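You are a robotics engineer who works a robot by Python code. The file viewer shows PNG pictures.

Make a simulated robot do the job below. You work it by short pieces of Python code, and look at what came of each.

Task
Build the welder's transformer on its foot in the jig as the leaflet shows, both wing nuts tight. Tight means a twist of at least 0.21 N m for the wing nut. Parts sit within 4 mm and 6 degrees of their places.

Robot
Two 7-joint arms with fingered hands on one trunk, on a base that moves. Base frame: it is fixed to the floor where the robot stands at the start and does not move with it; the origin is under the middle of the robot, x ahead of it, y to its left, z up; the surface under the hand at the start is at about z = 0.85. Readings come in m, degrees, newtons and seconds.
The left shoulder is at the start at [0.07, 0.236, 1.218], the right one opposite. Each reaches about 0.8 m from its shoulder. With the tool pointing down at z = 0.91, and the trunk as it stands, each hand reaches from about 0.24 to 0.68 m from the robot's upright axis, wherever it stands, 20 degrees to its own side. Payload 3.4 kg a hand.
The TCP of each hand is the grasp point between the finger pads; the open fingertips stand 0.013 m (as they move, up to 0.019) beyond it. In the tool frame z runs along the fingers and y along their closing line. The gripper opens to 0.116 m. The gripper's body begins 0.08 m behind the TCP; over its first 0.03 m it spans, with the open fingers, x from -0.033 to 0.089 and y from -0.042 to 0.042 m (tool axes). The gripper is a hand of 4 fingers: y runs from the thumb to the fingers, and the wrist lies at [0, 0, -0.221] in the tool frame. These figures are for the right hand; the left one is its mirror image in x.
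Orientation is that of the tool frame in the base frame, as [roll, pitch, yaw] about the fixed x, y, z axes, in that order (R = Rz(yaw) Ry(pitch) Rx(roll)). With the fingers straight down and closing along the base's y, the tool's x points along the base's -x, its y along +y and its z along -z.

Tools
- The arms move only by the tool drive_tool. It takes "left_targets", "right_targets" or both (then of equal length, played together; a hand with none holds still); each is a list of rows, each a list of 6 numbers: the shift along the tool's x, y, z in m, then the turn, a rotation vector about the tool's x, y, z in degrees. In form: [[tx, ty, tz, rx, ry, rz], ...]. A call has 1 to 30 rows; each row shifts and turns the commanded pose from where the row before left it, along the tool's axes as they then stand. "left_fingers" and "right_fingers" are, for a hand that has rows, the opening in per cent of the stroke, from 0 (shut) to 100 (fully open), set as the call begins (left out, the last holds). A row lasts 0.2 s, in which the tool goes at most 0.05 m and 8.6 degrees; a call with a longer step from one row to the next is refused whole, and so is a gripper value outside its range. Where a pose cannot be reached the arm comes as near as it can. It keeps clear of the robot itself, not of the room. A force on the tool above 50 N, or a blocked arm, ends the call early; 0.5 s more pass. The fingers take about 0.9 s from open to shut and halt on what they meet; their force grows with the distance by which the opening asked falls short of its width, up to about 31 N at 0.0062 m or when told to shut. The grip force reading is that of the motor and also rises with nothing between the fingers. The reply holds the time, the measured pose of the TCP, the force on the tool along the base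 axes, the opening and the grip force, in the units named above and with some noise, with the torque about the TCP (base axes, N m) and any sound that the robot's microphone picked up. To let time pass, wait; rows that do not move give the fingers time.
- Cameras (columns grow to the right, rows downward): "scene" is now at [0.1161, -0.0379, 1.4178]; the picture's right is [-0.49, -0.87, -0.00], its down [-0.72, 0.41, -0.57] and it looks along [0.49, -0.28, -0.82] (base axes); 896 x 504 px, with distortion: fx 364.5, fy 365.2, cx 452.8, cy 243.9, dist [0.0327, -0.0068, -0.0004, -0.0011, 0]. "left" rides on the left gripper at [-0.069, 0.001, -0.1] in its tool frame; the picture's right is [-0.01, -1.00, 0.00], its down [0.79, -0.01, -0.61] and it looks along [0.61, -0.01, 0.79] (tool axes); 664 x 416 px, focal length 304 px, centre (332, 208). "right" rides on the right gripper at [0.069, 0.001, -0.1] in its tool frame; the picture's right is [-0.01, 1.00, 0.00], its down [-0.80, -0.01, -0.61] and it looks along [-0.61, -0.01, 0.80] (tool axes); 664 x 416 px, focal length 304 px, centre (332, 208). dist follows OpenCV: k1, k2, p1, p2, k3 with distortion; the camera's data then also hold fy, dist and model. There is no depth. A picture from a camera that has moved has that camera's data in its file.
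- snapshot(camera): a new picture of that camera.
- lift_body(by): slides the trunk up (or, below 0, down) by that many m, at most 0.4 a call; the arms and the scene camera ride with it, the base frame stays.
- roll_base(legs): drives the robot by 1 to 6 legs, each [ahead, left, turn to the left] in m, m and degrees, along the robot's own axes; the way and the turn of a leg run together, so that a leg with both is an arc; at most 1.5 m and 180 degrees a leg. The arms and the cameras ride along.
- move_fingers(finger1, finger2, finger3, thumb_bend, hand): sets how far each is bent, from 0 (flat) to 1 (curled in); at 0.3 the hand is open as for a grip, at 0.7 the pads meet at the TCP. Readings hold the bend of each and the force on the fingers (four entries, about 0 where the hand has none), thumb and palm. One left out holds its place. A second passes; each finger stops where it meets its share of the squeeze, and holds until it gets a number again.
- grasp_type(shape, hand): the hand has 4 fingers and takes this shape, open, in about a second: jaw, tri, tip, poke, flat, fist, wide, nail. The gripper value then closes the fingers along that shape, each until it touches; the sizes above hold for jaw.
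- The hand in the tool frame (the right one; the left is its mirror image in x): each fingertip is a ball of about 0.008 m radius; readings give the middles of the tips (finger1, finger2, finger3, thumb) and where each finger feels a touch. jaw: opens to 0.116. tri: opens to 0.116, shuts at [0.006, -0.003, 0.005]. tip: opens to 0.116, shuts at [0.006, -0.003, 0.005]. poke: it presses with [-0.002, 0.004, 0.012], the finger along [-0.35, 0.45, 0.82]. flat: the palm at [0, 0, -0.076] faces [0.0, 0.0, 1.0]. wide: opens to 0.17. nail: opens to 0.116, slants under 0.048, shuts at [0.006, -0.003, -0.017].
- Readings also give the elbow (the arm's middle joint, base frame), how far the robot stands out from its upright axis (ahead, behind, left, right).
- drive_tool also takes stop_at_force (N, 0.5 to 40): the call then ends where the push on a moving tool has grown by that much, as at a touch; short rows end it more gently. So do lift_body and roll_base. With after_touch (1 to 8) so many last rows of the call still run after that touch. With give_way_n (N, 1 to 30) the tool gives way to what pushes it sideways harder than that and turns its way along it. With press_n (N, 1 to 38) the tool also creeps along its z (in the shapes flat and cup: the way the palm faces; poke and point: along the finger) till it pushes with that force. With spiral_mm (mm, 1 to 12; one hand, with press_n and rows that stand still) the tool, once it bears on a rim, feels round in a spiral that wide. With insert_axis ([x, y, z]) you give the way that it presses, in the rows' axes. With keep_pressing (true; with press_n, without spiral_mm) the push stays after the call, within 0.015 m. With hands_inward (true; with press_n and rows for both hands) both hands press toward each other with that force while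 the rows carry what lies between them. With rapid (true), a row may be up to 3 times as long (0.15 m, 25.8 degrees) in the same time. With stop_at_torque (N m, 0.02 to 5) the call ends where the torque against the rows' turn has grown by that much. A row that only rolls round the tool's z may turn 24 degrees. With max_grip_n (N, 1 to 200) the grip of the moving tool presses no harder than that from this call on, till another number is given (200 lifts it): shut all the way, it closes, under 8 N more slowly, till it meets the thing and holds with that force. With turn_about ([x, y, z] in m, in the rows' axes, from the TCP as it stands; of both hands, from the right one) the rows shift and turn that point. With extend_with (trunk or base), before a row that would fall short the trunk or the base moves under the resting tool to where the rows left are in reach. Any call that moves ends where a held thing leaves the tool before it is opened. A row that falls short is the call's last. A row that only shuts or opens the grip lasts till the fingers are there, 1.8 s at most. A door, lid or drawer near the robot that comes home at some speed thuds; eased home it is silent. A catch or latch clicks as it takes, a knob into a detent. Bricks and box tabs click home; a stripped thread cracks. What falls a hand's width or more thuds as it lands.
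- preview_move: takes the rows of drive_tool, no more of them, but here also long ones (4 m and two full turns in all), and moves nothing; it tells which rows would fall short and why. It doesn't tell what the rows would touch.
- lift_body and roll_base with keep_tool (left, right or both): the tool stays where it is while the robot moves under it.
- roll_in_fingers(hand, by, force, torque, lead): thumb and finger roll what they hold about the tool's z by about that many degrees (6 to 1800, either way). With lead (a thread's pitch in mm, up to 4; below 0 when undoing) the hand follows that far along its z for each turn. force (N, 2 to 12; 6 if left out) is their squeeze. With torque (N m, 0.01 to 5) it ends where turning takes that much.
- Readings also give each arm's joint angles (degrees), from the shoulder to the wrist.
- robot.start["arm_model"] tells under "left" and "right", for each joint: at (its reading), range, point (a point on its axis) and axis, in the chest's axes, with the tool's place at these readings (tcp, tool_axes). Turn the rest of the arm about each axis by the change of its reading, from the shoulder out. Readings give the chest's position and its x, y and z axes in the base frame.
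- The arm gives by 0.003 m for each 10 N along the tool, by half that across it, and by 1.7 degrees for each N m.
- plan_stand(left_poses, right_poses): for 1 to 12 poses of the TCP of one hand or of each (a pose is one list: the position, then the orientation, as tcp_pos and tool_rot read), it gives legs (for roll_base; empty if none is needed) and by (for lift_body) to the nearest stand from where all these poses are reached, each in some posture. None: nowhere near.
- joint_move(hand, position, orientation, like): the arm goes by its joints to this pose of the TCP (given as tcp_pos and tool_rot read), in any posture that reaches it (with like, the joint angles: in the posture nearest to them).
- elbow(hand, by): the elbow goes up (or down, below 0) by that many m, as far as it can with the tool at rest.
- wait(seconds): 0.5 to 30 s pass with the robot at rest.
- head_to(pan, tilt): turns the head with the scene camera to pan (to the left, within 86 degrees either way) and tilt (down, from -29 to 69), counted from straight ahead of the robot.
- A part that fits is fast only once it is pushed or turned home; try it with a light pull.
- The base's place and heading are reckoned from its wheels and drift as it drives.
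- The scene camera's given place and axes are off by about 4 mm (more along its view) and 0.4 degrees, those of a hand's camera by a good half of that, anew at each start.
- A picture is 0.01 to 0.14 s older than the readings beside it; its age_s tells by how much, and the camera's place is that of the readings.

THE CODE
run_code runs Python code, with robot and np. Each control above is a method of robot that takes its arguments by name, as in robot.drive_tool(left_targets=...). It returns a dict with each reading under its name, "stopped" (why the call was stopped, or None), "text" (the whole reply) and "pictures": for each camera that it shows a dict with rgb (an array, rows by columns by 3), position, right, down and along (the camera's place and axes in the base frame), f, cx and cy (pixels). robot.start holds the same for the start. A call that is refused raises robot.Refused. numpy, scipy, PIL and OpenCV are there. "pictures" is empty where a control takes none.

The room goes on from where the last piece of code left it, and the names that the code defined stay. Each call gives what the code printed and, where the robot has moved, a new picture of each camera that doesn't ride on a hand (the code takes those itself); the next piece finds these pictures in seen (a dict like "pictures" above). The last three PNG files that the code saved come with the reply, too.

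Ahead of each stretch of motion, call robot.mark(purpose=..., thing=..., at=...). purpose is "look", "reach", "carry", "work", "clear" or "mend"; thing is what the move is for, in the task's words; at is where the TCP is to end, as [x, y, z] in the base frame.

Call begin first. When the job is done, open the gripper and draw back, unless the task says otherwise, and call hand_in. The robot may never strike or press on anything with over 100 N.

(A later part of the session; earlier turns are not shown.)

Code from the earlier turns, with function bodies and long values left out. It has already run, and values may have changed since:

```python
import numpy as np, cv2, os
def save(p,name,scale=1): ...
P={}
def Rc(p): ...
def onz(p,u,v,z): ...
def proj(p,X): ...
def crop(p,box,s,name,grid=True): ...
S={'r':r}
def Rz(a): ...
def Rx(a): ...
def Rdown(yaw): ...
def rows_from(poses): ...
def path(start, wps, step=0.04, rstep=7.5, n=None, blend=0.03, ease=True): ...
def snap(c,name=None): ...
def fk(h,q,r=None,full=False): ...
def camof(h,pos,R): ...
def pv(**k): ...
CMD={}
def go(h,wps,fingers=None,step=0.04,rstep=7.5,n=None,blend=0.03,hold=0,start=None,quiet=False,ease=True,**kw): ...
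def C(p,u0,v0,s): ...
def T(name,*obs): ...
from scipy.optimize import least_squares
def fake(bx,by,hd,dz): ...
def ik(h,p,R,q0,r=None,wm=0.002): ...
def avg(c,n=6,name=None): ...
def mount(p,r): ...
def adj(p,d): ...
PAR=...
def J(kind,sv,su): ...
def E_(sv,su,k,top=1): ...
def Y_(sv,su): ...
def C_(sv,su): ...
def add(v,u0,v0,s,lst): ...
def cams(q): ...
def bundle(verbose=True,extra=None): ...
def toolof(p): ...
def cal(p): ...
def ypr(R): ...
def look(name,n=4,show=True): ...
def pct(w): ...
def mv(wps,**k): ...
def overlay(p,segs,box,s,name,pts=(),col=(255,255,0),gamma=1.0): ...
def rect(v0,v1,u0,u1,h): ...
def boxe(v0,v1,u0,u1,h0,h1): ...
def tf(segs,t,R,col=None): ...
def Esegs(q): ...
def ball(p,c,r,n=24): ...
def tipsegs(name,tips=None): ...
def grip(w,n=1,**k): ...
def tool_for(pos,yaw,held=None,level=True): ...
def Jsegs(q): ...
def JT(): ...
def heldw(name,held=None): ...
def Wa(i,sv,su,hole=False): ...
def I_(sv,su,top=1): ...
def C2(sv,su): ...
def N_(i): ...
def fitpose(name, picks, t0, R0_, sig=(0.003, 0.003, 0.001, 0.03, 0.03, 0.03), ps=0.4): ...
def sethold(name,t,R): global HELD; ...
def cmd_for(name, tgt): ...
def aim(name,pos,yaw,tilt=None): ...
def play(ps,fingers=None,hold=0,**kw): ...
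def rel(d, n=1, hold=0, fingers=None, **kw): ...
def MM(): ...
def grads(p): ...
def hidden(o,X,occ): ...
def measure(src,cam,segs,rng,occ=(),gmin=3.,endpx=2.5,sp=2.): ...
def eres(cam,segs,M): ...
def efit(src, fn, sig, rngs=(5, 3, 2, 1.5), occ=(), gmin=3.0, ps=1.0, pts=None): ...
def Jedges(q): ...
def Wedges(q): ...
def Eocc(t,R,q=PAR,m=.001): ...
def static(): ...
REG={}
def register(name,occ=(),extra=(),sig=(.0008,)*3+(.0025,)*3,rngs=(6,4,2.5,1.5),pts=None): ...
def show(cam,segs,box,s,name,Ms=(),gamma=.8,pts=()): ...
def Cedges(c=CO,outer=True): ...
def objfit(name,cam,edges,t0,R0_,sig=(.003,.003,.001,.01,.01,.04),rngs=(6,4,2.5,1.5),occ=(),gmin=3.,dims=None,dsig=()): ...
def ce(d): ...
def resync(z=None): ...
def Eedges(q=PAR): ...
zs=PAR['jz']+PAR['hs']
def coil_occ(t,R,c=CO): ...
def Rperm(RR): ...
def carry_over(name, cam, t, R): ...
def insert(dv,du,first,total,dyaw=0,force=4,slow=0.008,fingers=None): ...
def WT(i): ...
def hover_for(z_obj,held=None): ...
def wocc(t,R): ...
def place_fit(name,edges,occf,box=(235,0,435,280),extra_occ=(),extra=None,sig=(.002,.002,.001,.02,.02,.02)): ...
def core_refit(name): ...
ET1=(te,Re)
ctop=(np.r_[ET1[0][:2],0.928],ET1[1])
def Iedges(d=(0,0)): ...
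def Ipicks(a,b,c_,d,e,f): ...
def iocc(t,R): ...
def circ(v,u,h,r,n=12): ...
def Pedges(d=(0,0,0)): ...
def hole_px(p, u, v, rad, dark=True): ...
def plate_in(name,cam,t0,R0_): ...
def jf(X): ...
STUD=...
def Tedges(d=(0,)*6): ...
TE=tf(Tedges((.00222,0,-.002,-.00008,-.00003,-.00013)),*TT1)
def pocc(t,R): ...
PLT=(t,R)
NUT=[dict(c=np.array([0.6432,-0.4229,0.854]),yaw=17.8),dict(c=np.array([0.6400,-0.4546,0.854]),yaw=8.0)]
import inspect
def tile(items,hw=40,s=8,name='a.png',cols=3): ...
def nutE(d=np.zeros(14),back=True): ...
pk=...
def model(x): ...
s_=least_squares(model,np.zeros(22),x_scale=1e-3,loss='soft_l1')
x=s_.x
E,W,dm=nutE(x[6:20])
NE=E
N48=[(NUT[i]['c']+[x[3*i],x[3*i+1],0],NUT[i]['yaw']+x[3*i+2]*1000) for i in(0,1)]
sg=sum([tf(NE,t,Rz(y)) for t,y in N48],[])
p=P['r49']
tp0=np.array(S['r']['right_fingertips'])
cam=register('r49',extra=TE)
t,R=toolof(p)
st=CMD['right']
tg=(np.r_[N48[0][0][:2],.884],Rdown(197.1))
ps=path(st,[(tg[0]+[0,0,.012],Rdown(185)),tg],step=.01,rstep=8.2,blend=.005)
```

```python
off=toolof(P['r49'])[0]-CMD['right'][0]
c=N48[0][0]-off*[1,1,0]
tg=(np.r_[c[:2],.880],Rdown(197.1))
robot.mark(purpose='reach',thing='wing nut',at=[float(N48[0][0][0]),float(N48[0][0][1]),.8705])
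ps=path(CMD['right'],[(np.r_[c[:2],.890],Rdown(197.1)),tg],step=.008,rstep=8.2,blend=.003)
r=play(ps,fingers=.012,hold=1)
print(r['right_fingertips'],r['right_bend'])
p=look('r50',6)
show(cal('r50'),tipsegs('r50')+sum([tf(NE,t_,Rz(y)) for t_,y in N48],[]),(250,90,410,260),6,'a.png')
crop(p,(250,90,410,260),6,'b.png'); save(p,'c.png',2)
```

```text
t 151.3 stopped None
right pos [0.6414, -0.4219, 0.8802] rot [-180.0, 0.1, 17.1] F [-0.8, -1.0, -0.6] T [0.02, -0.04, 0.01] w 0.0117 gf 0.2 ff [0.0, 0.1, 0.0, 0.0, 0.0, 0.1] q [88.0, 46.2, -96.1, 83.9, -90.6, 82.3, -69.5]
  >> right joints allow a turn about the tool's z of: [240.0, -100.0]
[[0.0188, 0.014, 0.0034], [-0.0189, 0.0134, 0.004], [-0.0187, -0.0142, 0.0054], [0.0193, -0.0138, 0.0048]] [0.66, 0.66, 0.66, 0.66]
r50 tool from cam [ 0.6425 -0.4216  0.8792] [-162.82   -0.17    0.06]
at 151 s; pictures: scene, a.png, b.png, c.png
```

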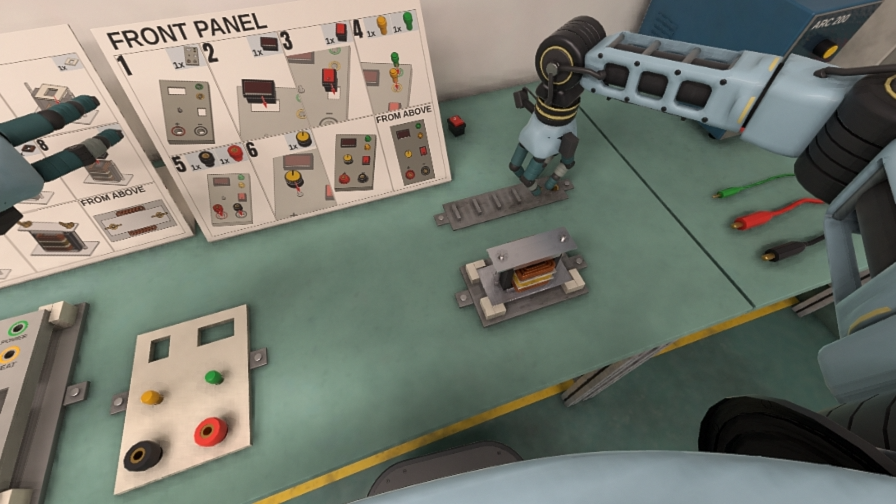

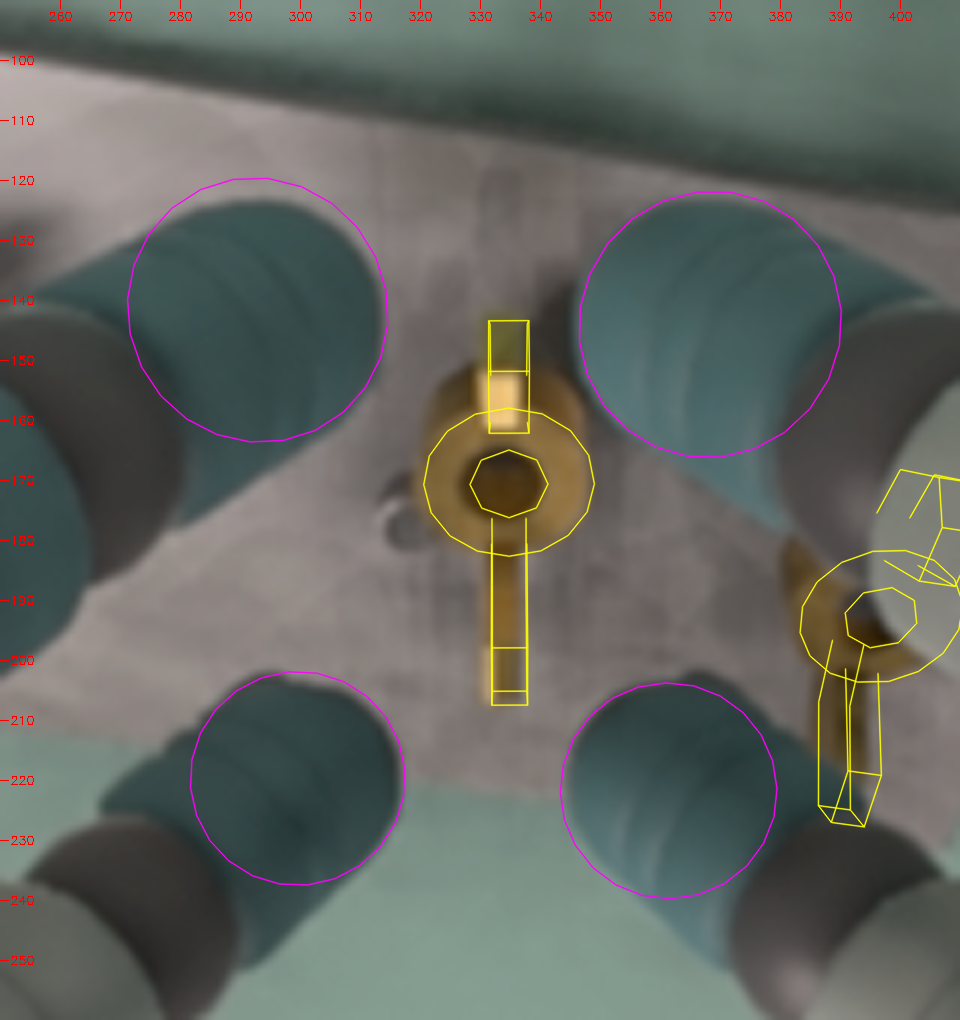

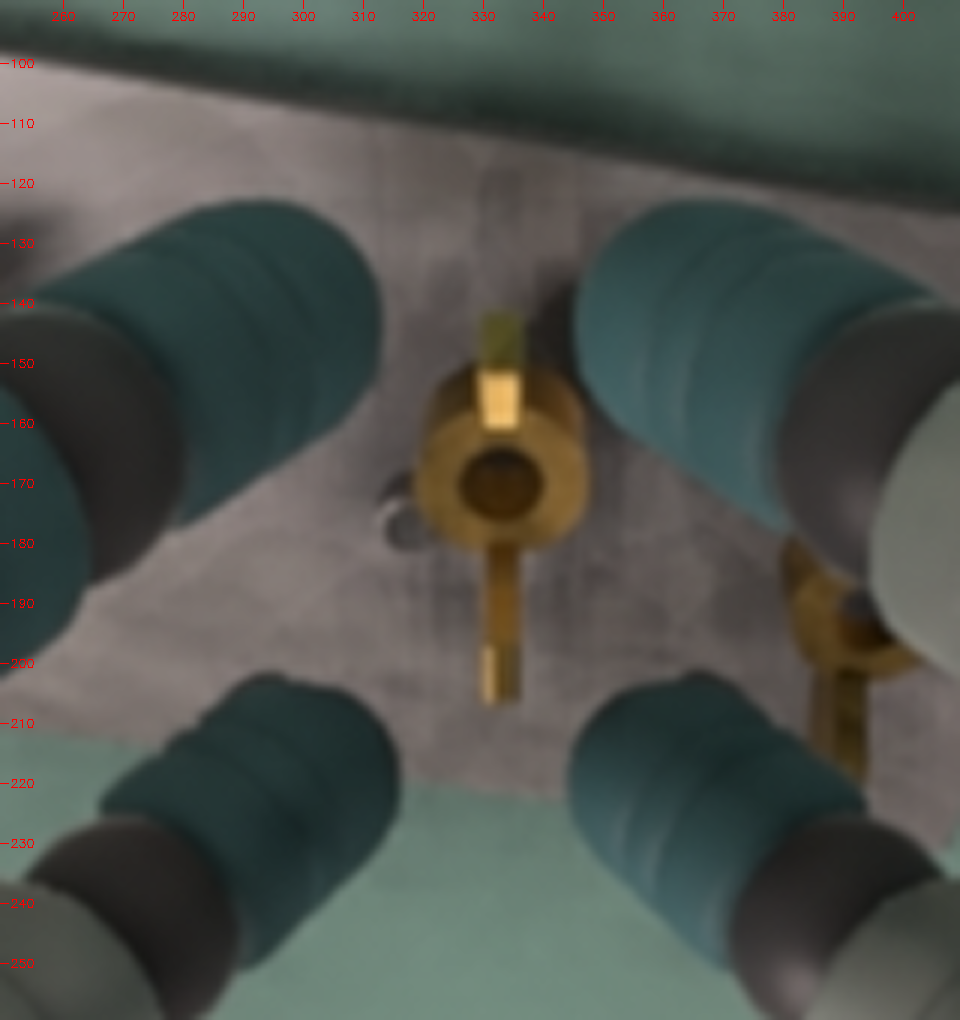

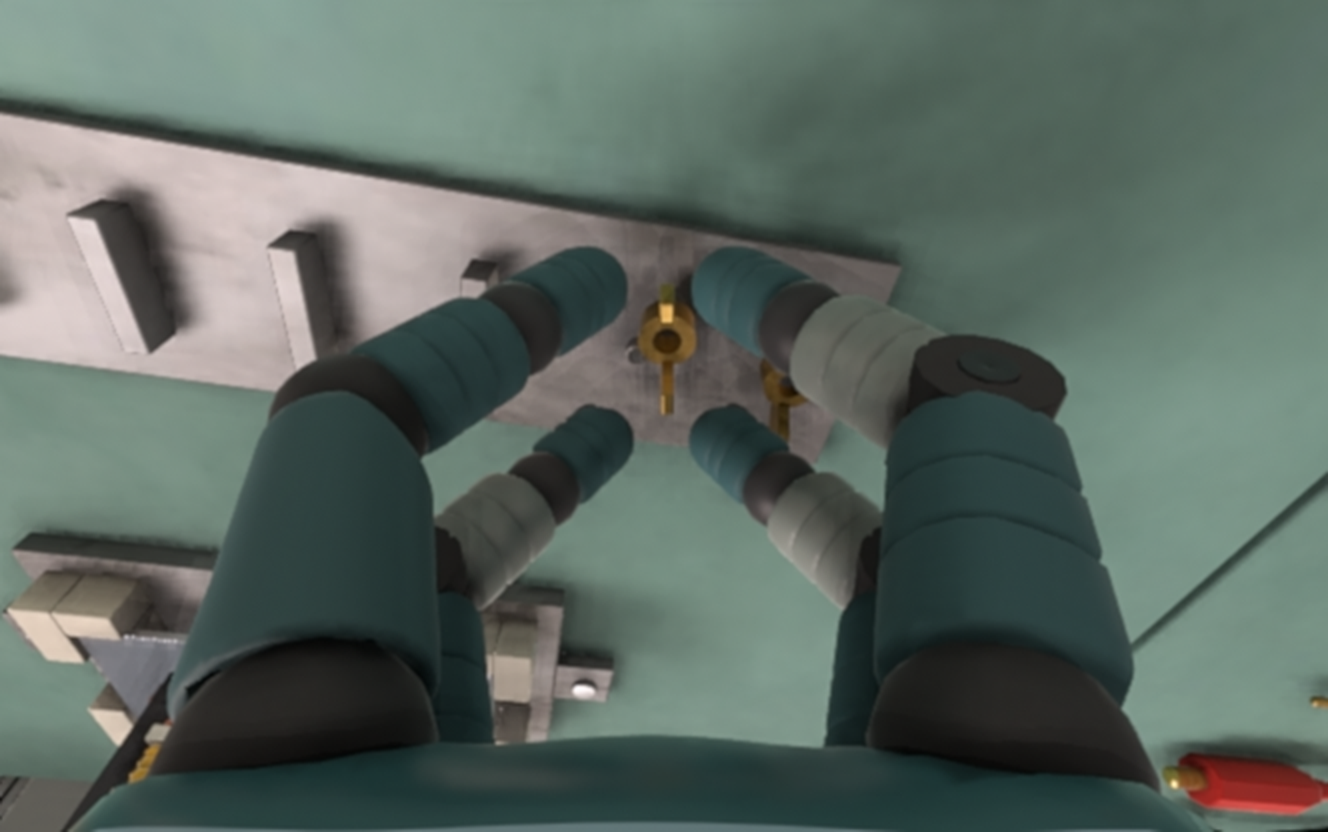

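```python
th=.0015
def npk(hub,near_o,near_i,near_v,far_o,far_i,s=1):
    # each wing pick: (u_left,u_right,v); local +x is toward the camera, +y is the picture's left
    o=[((0,0,.0073),*hub)]*2
    for q,(r_,z_) in ((near_o,(.0138,.0162)),(near_i,(.0089,.0157)),(near_v,(.0155,.0122)),(far_o,(-.0138,.0162)),(far_i,(-.0089,.0157))):
        if q: o+=[((r_,th,z_),q[0],q[2]),((r_,-th,z_),q[1],q[2])]
    return o
t1,R1=fitpose('r50',npk((333.5,170.2),(329.3,336.9,151.4),(329.8,336.7,161),(329.8,337.2,141.6),(330.3,336.3,206.8),(330.2,336.4,197.3)),N48[0][0],Rz(17.1),sig=(.003,.003,.0005,.003,.003,.05))
t,R=toolof(P['r50']); print('nut in tool',(R.T@(t1-t)*1000).round(2),'yaw',np.degrees(np.arctan2(R1[1,0],R1[0,0])),t1.round(4))
cam=register('r50',extra=TE,occ=())
def tcam(name):
    # the hand camera in the tool frame
    p=dict(cal(name));t,R=toolof(P[name]);p['position']=R.T@(np.array(p['position'])-t)
    for k in('right','down','along'): p[k]=R.T@np.array(p[k])
    return p
TC=tcam('r50')
for X in([.019,0,.005],[-.019,0,.005],[0,0,.005+.0049],[.0155,0,.005],[-.0155,0,.005]): print(X,proj(TC,[X])[0].round(1))
print(onz(TC,329.45,144,.005).round(4),onz(TC,330.7,220,.005).round(4))
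# finger ball centres from their outlines
for nm,ue,vt,sg in(('thumb',313.3,123.2,-1),('f1',345.6,122.8,1),('f3',316.8,203.0,-1),('f2',344.6,202.8,1)):
    def f(x):
        b=ball(TC,np.r_[x,.005],.008,120);uv=proj(TC,[q[0] for q in b]);return [(uv[:,0].max() if sg<0 else uv[:,0].min())-ue,uv[:,1].min()-vt]
    print(nm,(least_squares(f,[.019 if vt<150 else -.019,sg*.014],x_scale=1e-3).x*1000).round(2))
```

```text
shift mm [0.55 0.65 0.25] turn [-0.03  0.04 -0.23] rms 0.37
nut in tool [-0.21  1.07 24.94] yaw 16.868033450686376 [ 0.6426 -0.4227  0.8542]
r50 reg mm [-0.94 -0.34 -0.84] deg [ 0.07 -0.16  0.07] n 318 mad 0.15
[0.019, 0, 0.005] [330.3 142.3]
[-0.019, 0, 0.005] [331.3 220.6]
[0, 0, 0.009899999999999999] [330.9 178.8]
[0.0155, 0, 0.005] [330.4 150.8]
[-0.0155, 0, 0.005] [331.2 214.6]
[ 0.0183 -0.0003  0.005 ] [-0.0186 -0.0003  0.005 ]
thumb [ 17.87 -14.4 ]
f1 [17.81 13.75]
f3 [-19.   -14.53]
f2 [-19.08  13.97]
at 151 s; pictures: none, as the robot has not moved
```

```python
c=CMD['right']; d=c[1]@np.array([0,.00137,.0085]); tg=(c[0]+d,Rz(-.25)@c[1])
r=play(path(c,[tg],n=3,ease=False),fingers=.007,hold=1,stop_at_force=3)
print(r['right_fingertips'])
p=look('r51',6)
crop(p,(280,110,380,240),8,'a.png')
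```

```text
t 152.7 stopped None
right pos [0.6415, -0.4223, 0.8714] rot [-180.0, 0.1, 17.1] F [0.0, -0.1, 0.5] T [-0.01, 0.01, 0.01] w 0.0069 gf 0.0 ff [0.0, 0.0, 0.0, 0.0, 0.0, 0.0] q [87.1, 46.1, -96.4, 83.6, -91.0, 81.4, -69.7]
  >> right joints allow a turn about the tool's z of: [240.0, -100.0]
[[0.0191, 0.012, 0.0059], [-0.0192, 0.0125, 0.0051], [-0.0191, -0.0119, 0.0046], [0.019, -0.0116, 0.0051]]
r51 tool from cam [ 0.6426 -0.424   0.872 ] [-162.94   -0.13   -0.01]
at 153 s; pictures: scene, a.png
```

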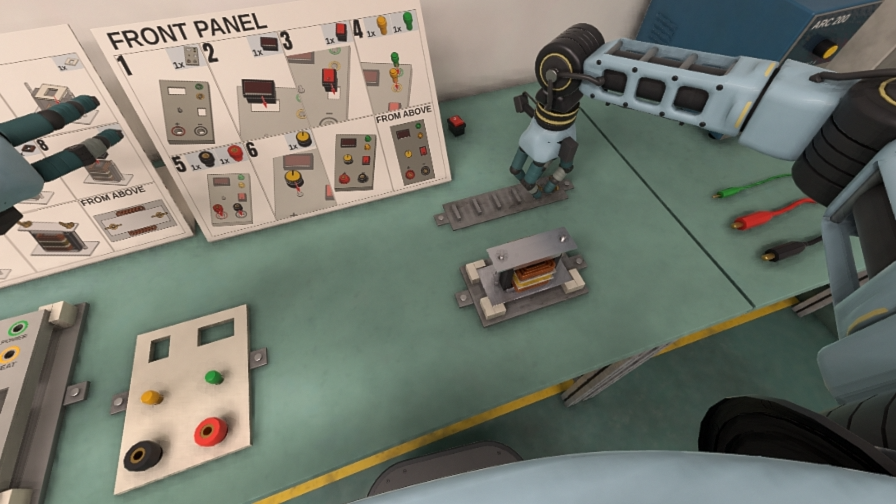

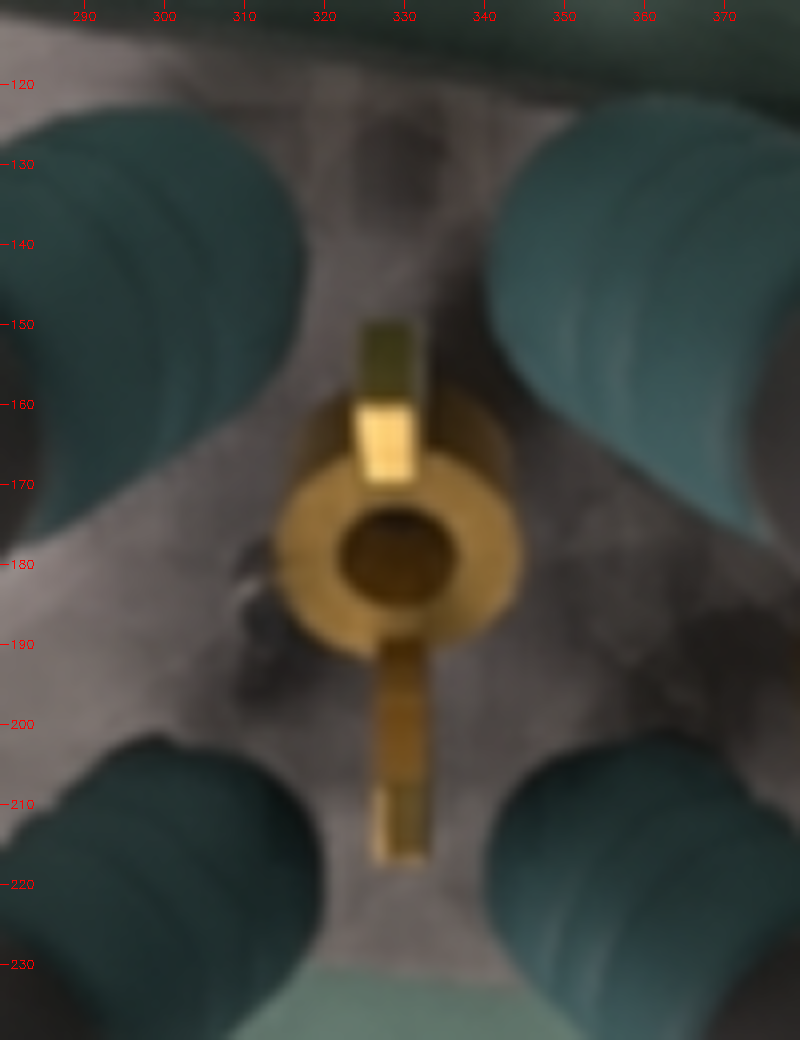

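```python
r=grip(0,3,max_grip_n=7)
print(r['right_fingertips'],r['right_bend']); print([l for l in r['text'].split('\n') if 'touch' in l or 'feel' in l])
p=look('r52',6)
crop(p,(280,110,380,240),8,'a.png')
```

```text
t 153.7 stopped None
right pos [0.6416, -0.4223, 0.8714] rot [-180.0, 0.1, 17.1] F [-0.5, -0.1, 0.3] T [0.0, 0.03, -0.02] w 0.0 gf 6.8 ff [5.8, 5.7, 5.7, 0.0, 5.7, 0.0] q [87.1, 46.1, -96.4, 83.5, -91.0, 81.4, -69.7]
  >> right joints allow a turn about the tool's z of: [240.0, -100.0]
[[0.0184, 0.0061, 0.004], [-0.0184, 0.0073, 0.0053], [-0.0191, -0.0064, 0.0036], [0.0189, -0.0064, 0.004]] [0.71, 0.71, 0.71, 0.71]
['right_touch: [[0.0163, 0.0013, 0.0051], [-0.0166, 0.001, 0.0051], [-0.0155, -0.0019, 0.0042], [0.0161, -0.0015, 0.0053]]']
r52 tool from cam [ 0.6427 -0.424   0.872 ] [-162.94   -0.13    0.  ]
at 154 s; pictures: scene, a.png
```

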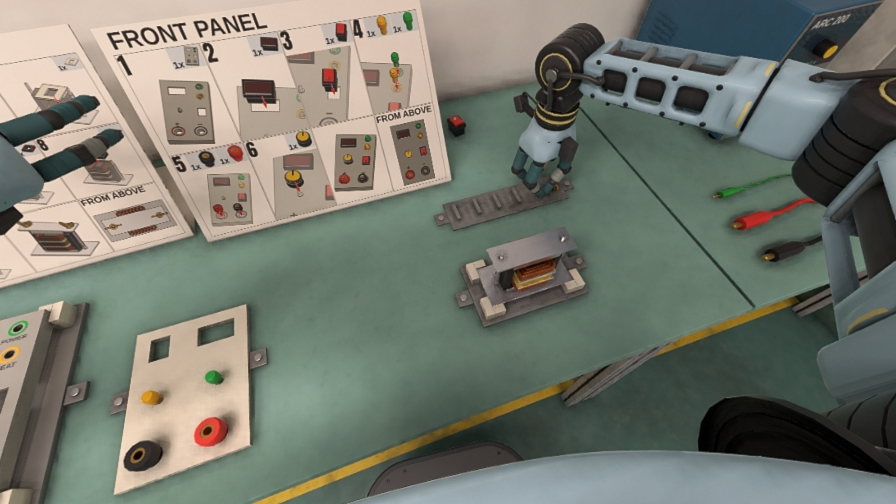

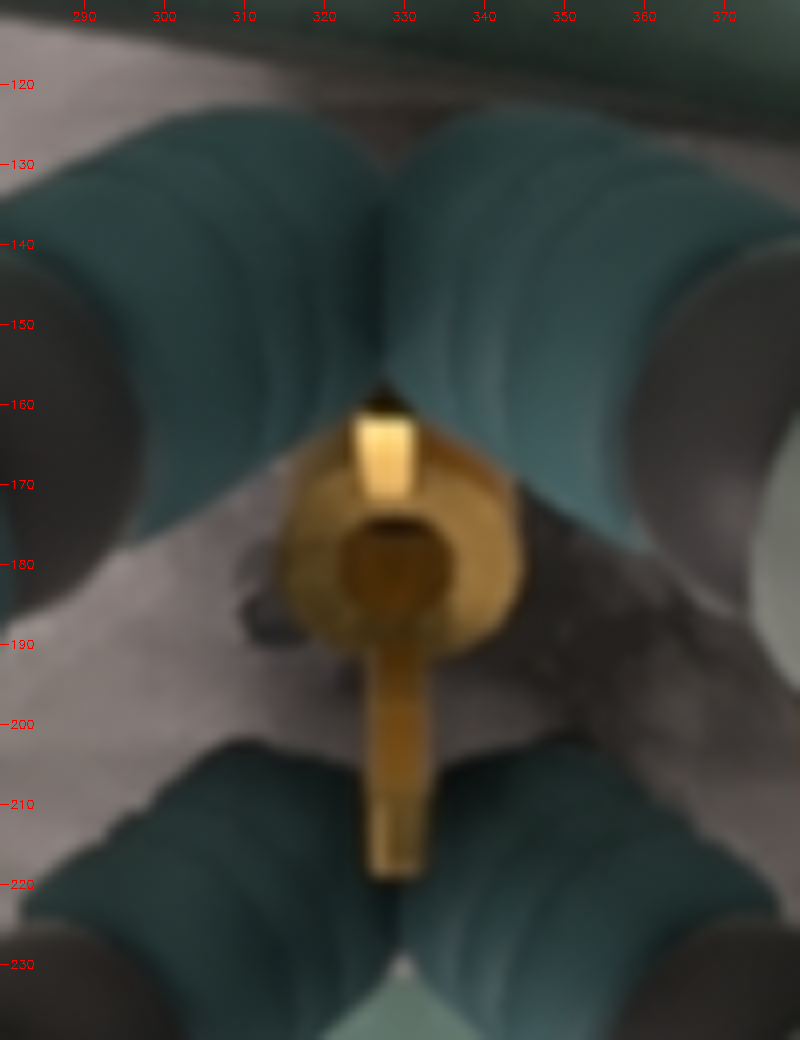

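```python
c=CMD['right']; YW=324.
Rg=Rdown(YW); stp=STUD[1]-Rg[:,0]*.036+[0,0,.0172+.012]
wps=[(c[0]+[0,0,.022],c[1]),(np.array([.575,-.375,.972]),Rdown(270)),(stp,Rg)]
ps=path(c,wps,step=.016,rstep=8.2,blend=.012)
print(len(ps),pv(right_targets=rows_from(ps)), max(np.linalg.norm(r_[3:]) for r_ in rows_from(ps)))
for q in ps: print(q[0].round(3),round(ypr(q[1])[0]))
```

```text
20 every row is in reach 7.881740196078453
[ 0.641 -0.423  0.872] -163
[ 0.641 -0.423  0.878] -163
[ 0.64  -0.422  0.89 ] -163
[ 0.635 -0.418  0.901] -156
[ 0.628 -0.413  0.909] -149
[ 0.621 -0.408  0.918] -141
[ 0.614 -0.403  0.926] -133
[ 0.606 -0.398  0.934] -125
[ 0.599 -0.393  0.943] -117
[ 0.592 -0.388  0.951] -109
[ 0.585 -0.382  0.96 ] -101
[ 0.578 -0.377  0.968] -93
[ 0.568 -0.37   0.972] -86
[ 0.556 -0.362  0.974] -78
[ 0.544 -0.353  0.975] -70
[ 0.532 -0.345  0.976] -62
[ 0.52  -0.337  0.977] -54
[ 0.508 -0.328  0.978] -46
[ 0.498 -0.321  0.979] -40
[ 0.493 -0.317  0.979] -36
at 154 s; pictures: scene
```

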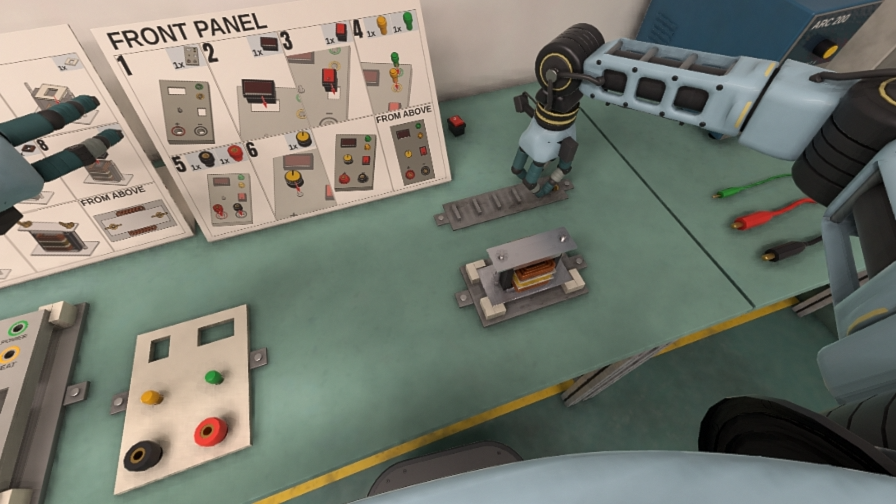

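```python
robot.mark(purpose='carry',thing='wing nut',at=[float(STUD[1][0]),float(STUD[1][1]),.9665])
r=play(ps,hold=1); print(r['right_touch'])
p=look('r53',6)
crop(p,(280,70,380,240),6,'a.png'); save(p,'b.png',2)
```

```text
t 158.1 stopped None
right pos [0.493, -0.3175, 0.9783] rot [179.8, -0.2, 144.1] F [-0.2, -0.1, 0.0] T [-0.01, -0.01, 0.0] w 0.0 gf 7.0 ff [5.9, 6.7, 6.4, 0.0, 5.6, 0.0] q [96.5, 50.3, -88.1, 122.2, -82.9, 93.3, -162.3]
  >> right joints allow a turn about the tool's z of: [330.0, -10.0]
[[0.0164, 0.0016, 0.0048], [-0.0162, 0.0018, 0.0052], [-0.0157, -0.0023, 0.0045], [0.0157, -0.0016, 0.0049]]
r53 tool from cam [ 0.4932 -0.317   0.9784] [-35.74   0.09   0.2 ]
at 158 s; pictures: scene, a.png, b.png
```

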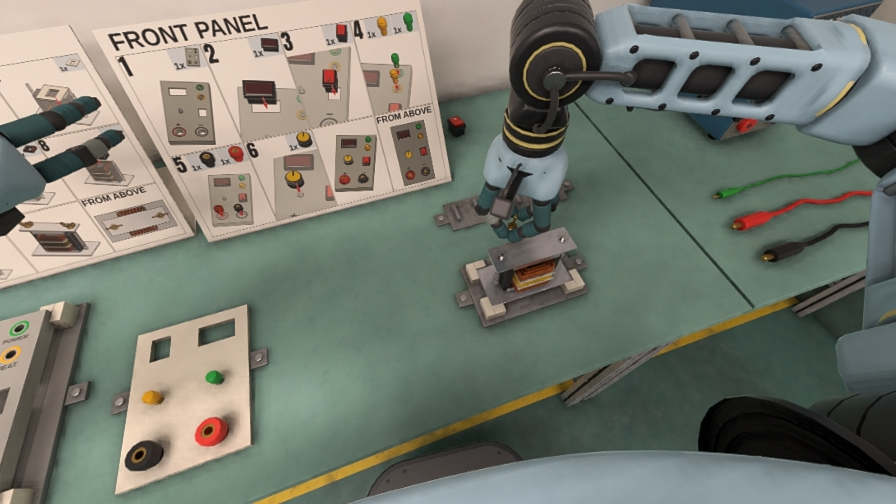

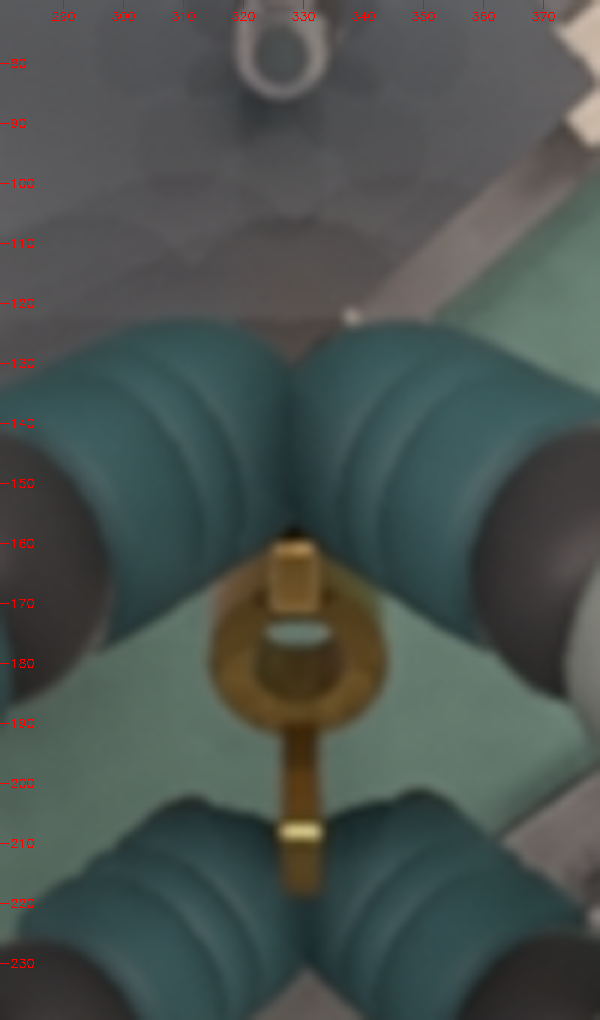

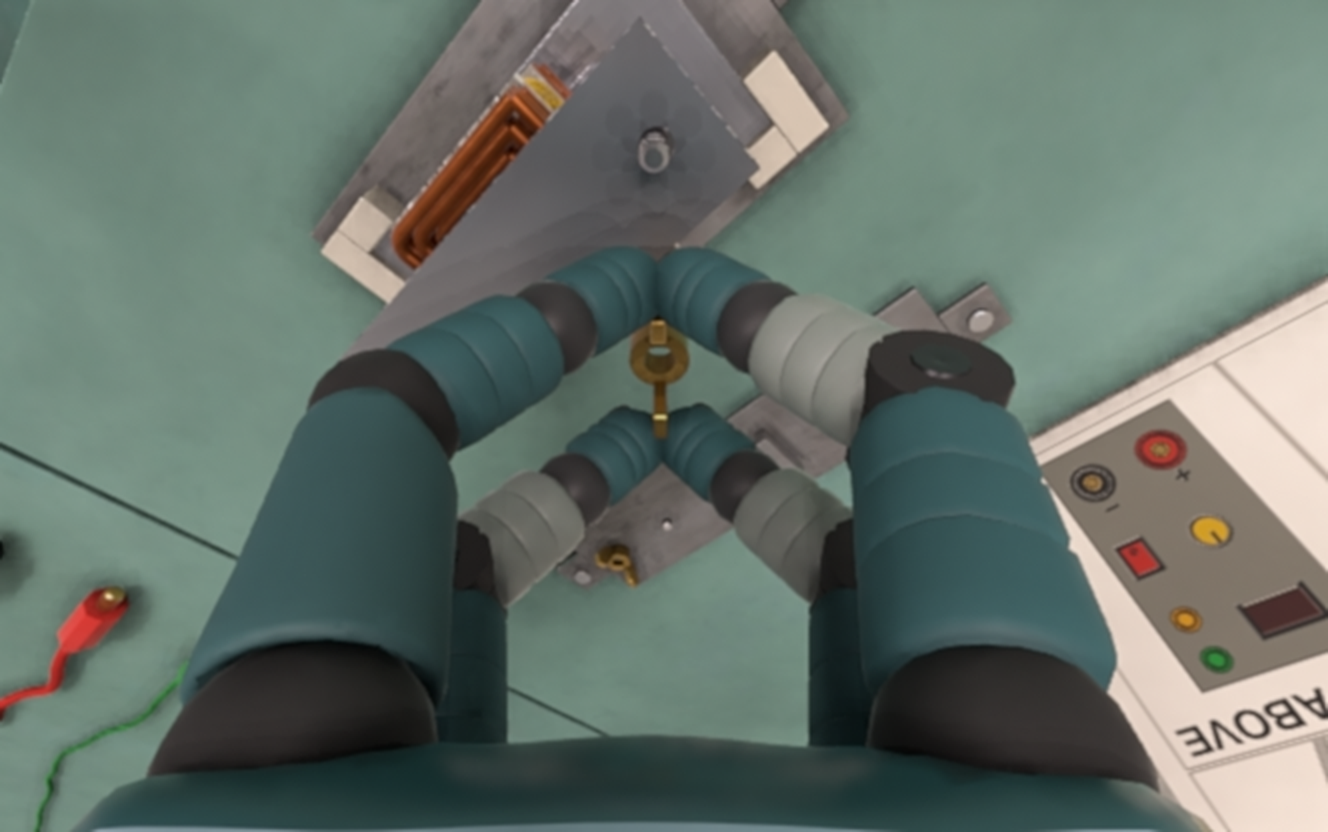

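```python
def hand_occ(name):
    return []
print(PLT)
PE=tf(Pedges(),*PLT)
occ=Eocc(*ET1,m=0)+pocc(*PLT)+coil_occ(*ctop)
cam=register('r53',occ=occ,extra=TE+PE)
def studsegs(i): return [(a,b) for a,b in circ(STUD[i][0],STUD[i][1],zs,.0018,12)+circ(STUD[i][0],STUD[i][1],zs-.0011,.0029,16)]
show(cam,static()+PE+studsegs(1),(150,0,440,170),4,'a.png',Ms=[cam['M']])
show(cam,studsegs(1),(300,50,355,105),14,'b.png')
crop(P['r53'],(300,150,360,225),12,'c.png')
```

```text
(array([ 0.4686, -0.3405,  0.9432]), array([[ 0.993 , -0.1178,  0.0027],
       [ 0.1179,  0.993 , -0.0061],
       [-0.002 ,  0.0064,  1.    ]]))
r53 reg mm [0.03 1.05 0.08] deg [ 0.01 -0.05  0.08] n 265 mad 0.16
at 158 s; pictures: a.png, b.png, c.png
```

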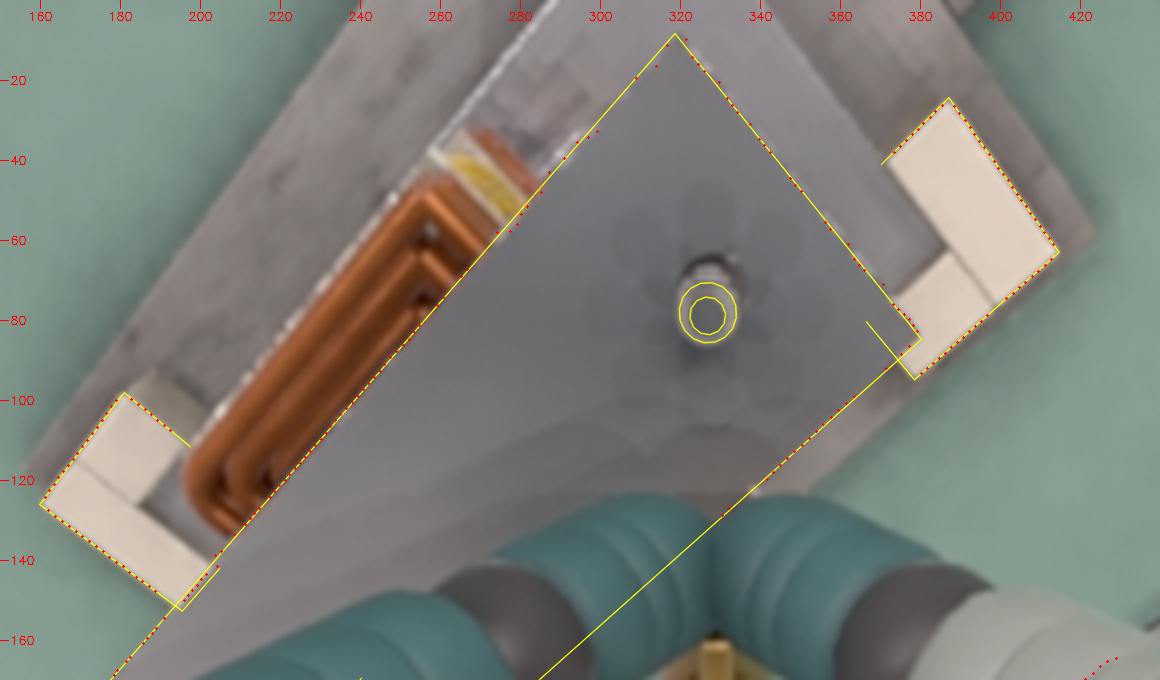

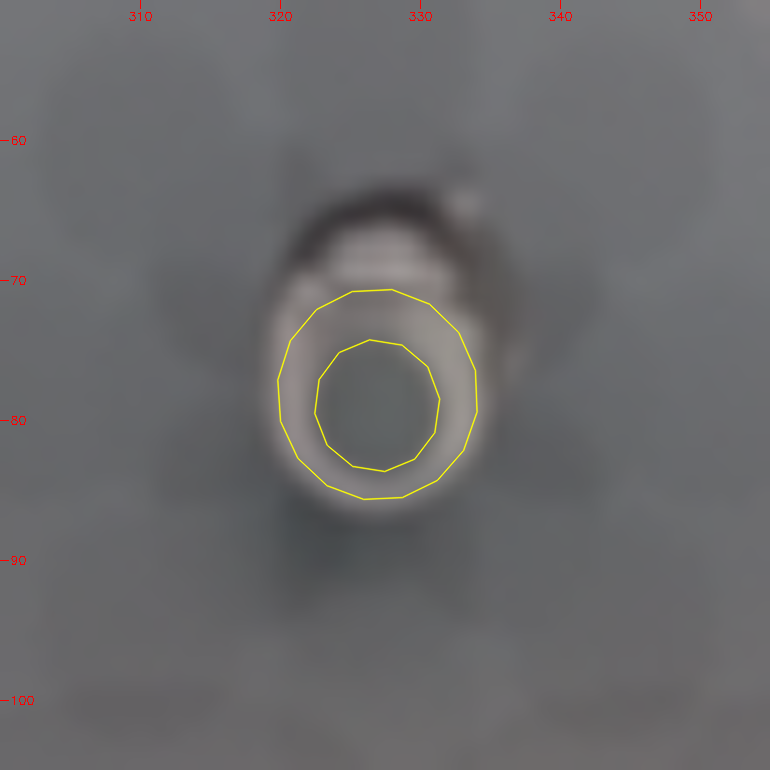

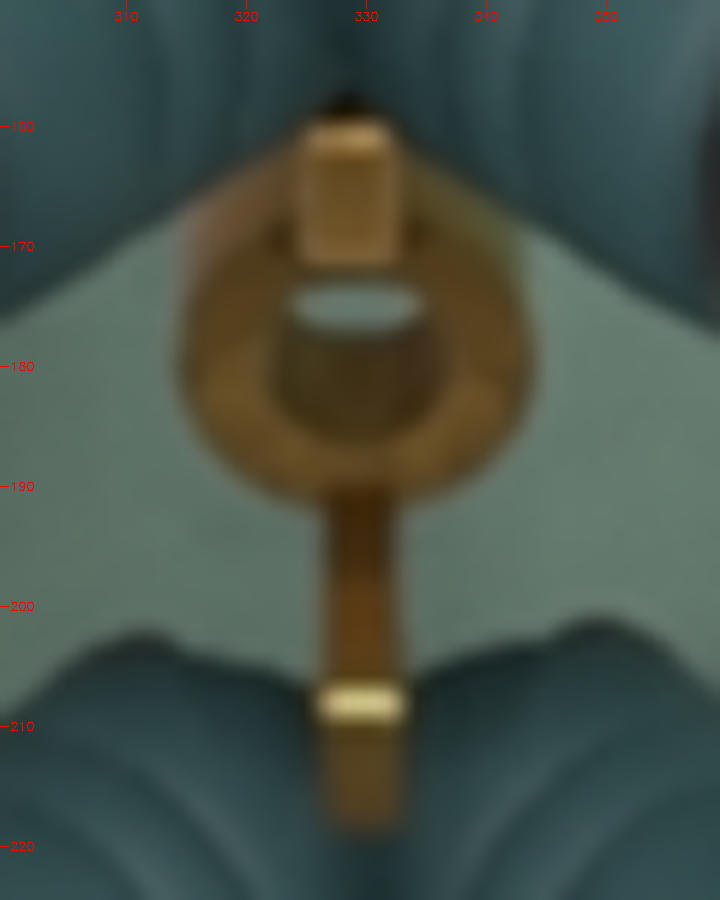

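```python
def regtool(name):
    # tool pose from the registered camera
    c=REG[name];Rt=Rc(c)@Rc(TC).T;U,_,Vt=np.linalg.svd(Rt);Rt=U@Vt
    return np.array(c['position'])-Rt@TC['position'],Rt
def nut_in_tool(name,picks,extra=()):
    t,R=toolof(P[name]);pk=[(k[0],k[1]+.5,k[2]+.5) for k in list(picks)+list(extra)]
    t1,R1=fitpose(name,pk,t+R@[0,0,.0168],R@np.diag([1.,-1,-1]),sig=(.001,.001,.001,.06,.03,.03))
    a=R.T@(t1-t);ax=R.T@R1[:,2];print('nut base in tool mm',(a*1000).round(2),'axis lean',np.degrees(ax[:2]).round(2));return a,R.T@R1
NB,NR=nut_in_tool('r53',npk((329.25,179.7),(324.3,332.9,160.3),(324.4,332.7,171.6),None,(326.5,333,218.5),(326.2,333.2,208)),[((-.0029,0,0),329.3,177.2)])
t,R=regtool('r53');print(t.round(4),ypr(R),CMD['right'][0].round(4))
d=STUD[1]-(t+R@NB);print('to go',(d*1000).round(2))
show(TC|{'rgb':P['r53']['rgb']},tf(NE+circ(0,0,0,.0029,12),NB,NR),(300,150,360,225),12,'a.png')
```

```text
shift mm [-0.59  0.55  0.04] turn [0.43 0.89 0.33] rms 0.26
nut base in tool mm [-0.59 -0.55 16.76] axis lean [0.89 0.42]
[ 0.4931 -0.316   0.9784] [-35.83   0.08   0.21] [ 0.4928 -0.3174  0.9794]
to go [-29.66  20.54 -11.41]
at 158 s; pictures: a.png
```

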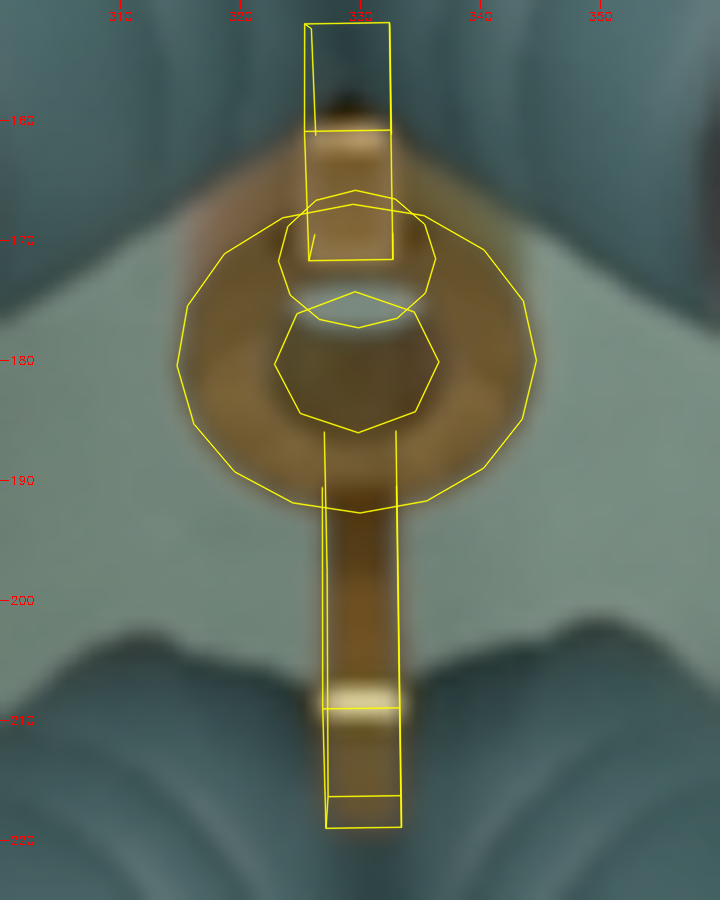

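```python
c=CMD['right']; tg=(c[0]+d+[0,0,.0025],c[1])
r=play(path(c,[(c[0]+d*[.8,.8,.4],c[1]),tg],n=5,blend=.004,step=.01),hold=1)
def check(name,i,n=6):
    p=look(name,n,show=False);cam=register(name,occ=occ,extra=TE+PE);t,R=regtool(name)
    d=STUD[i]-(t+R@NB);print(name,'tool',t.round(4),ypr(R),'stud top - nut base (mm)',(d*1000).round(2),'in tool',(R.T@d*1000).round(2));return d
d=check('r54',1)
cam=REG['r54'];show(cam,static()+PE+studsegs(1),(130,60,450,300),4,'a.png',Ms=[cam['M']])
crop(P['r54'],(300,150,360,225),12,'c.png')
```

```text
t 159.5 stopped None
right pos [0.4628, -0.2964, 0.9721] rot [179.8, -0.2, 144.1] F [-0.1, -0.2, -0.7] T [0.02, 0.02, 0.03] w 0.0 gf 6.9 ff [5.5, 6.6, 6.6, 0.0, 5.2, 0.0] q [95.8, 48.6, -88.0, 127.8, -83.2, 92.3, -154.9]
  >> right joints allow a turn about the tool's z of: [330.0, -10.0]
r54 reg mm [ 0.88 -0.22 -1.45] deg [-0.03  0.07 -0.12] n 210 mad 0.25
r54 tool [ 0.4631 -0.2966  0.9714] [-35.83   0.12   0.25] stud top - nut base (mm) [ 0.31  1.15 -4.38] in tool [0.41 1.09 4.39]
at 160 s; pictures: scene, a.png, c.png
```

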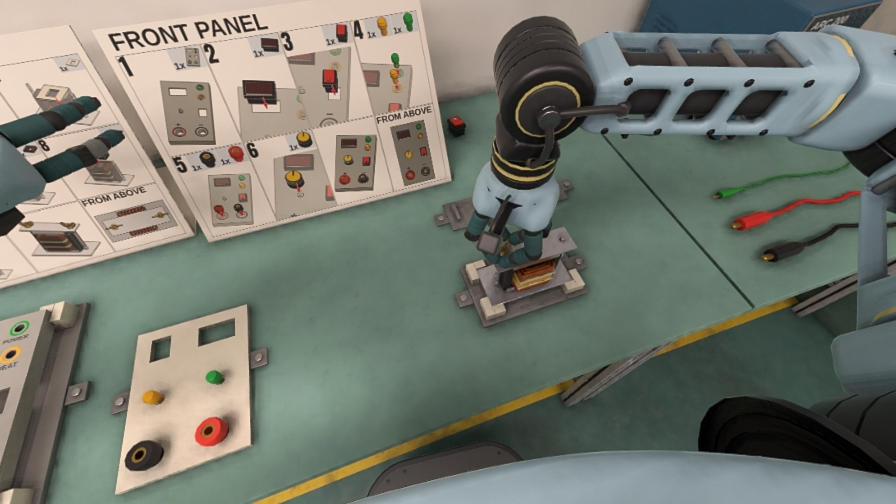

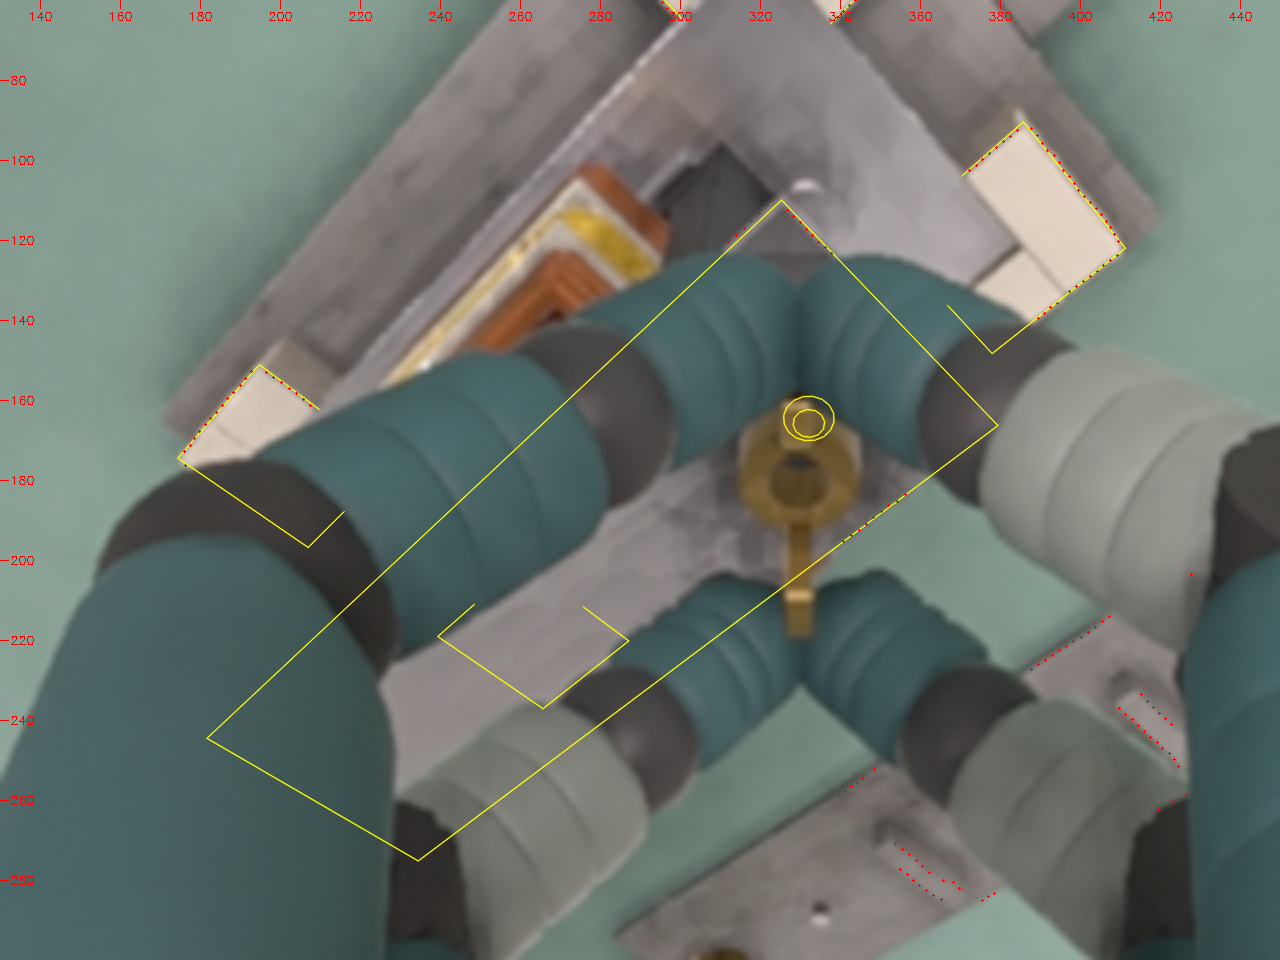

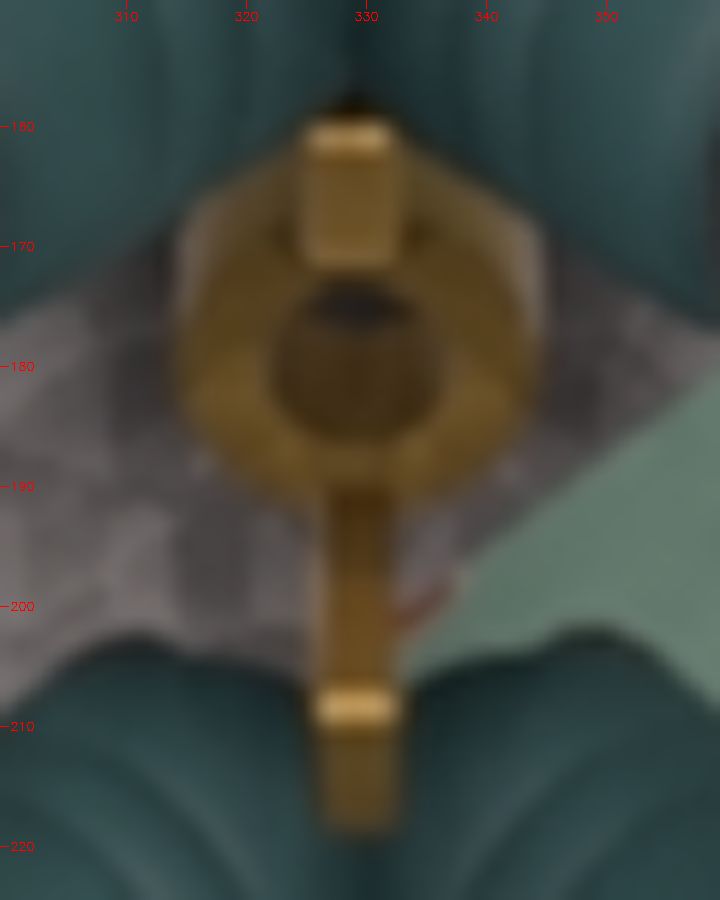

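```python
r=rel(d+[0,0,.001],n=2,hold=1,stop_at_force=2.5)
d=check('r55',1)
cam=REG['r55'];show(cam,static()+PE+studsegs(1),(260,80,420,240),6,'a.png',Ms=[cam['M']])
```

```text
t 160.3 stopped None
right pos [0.4637, -0.2959, 0.9681] rot [179.8, -0.2, 144.1] F [0.9, -1.2, -0.4] T [-0.02, 0.01, 0.0] w 0.0 gf 7.2 ff [5.4, 6.7, 6.8, 0.0, 5.4, 0.0] q [95.4, 48.3, -88.4, 127.7, -83.8, 92.0, -154.7]
  >> right joints allow a turn about the tool's z of: [330.0, -10.0]
r55 reg mm [-0.17  0.15  0.03] deg [ 0.03  0.06 -0.09] n 216 mad 0.24
r55 tool [ 0.4633 -0.2951  0.9674] [-35.77   0.05   0.26] stud top - nut base (mm) [ 0.18 -0.41 -0.39] in tool [-0.38 -0.23  0.39]
at 160 s; pictures: scene, a.png
```

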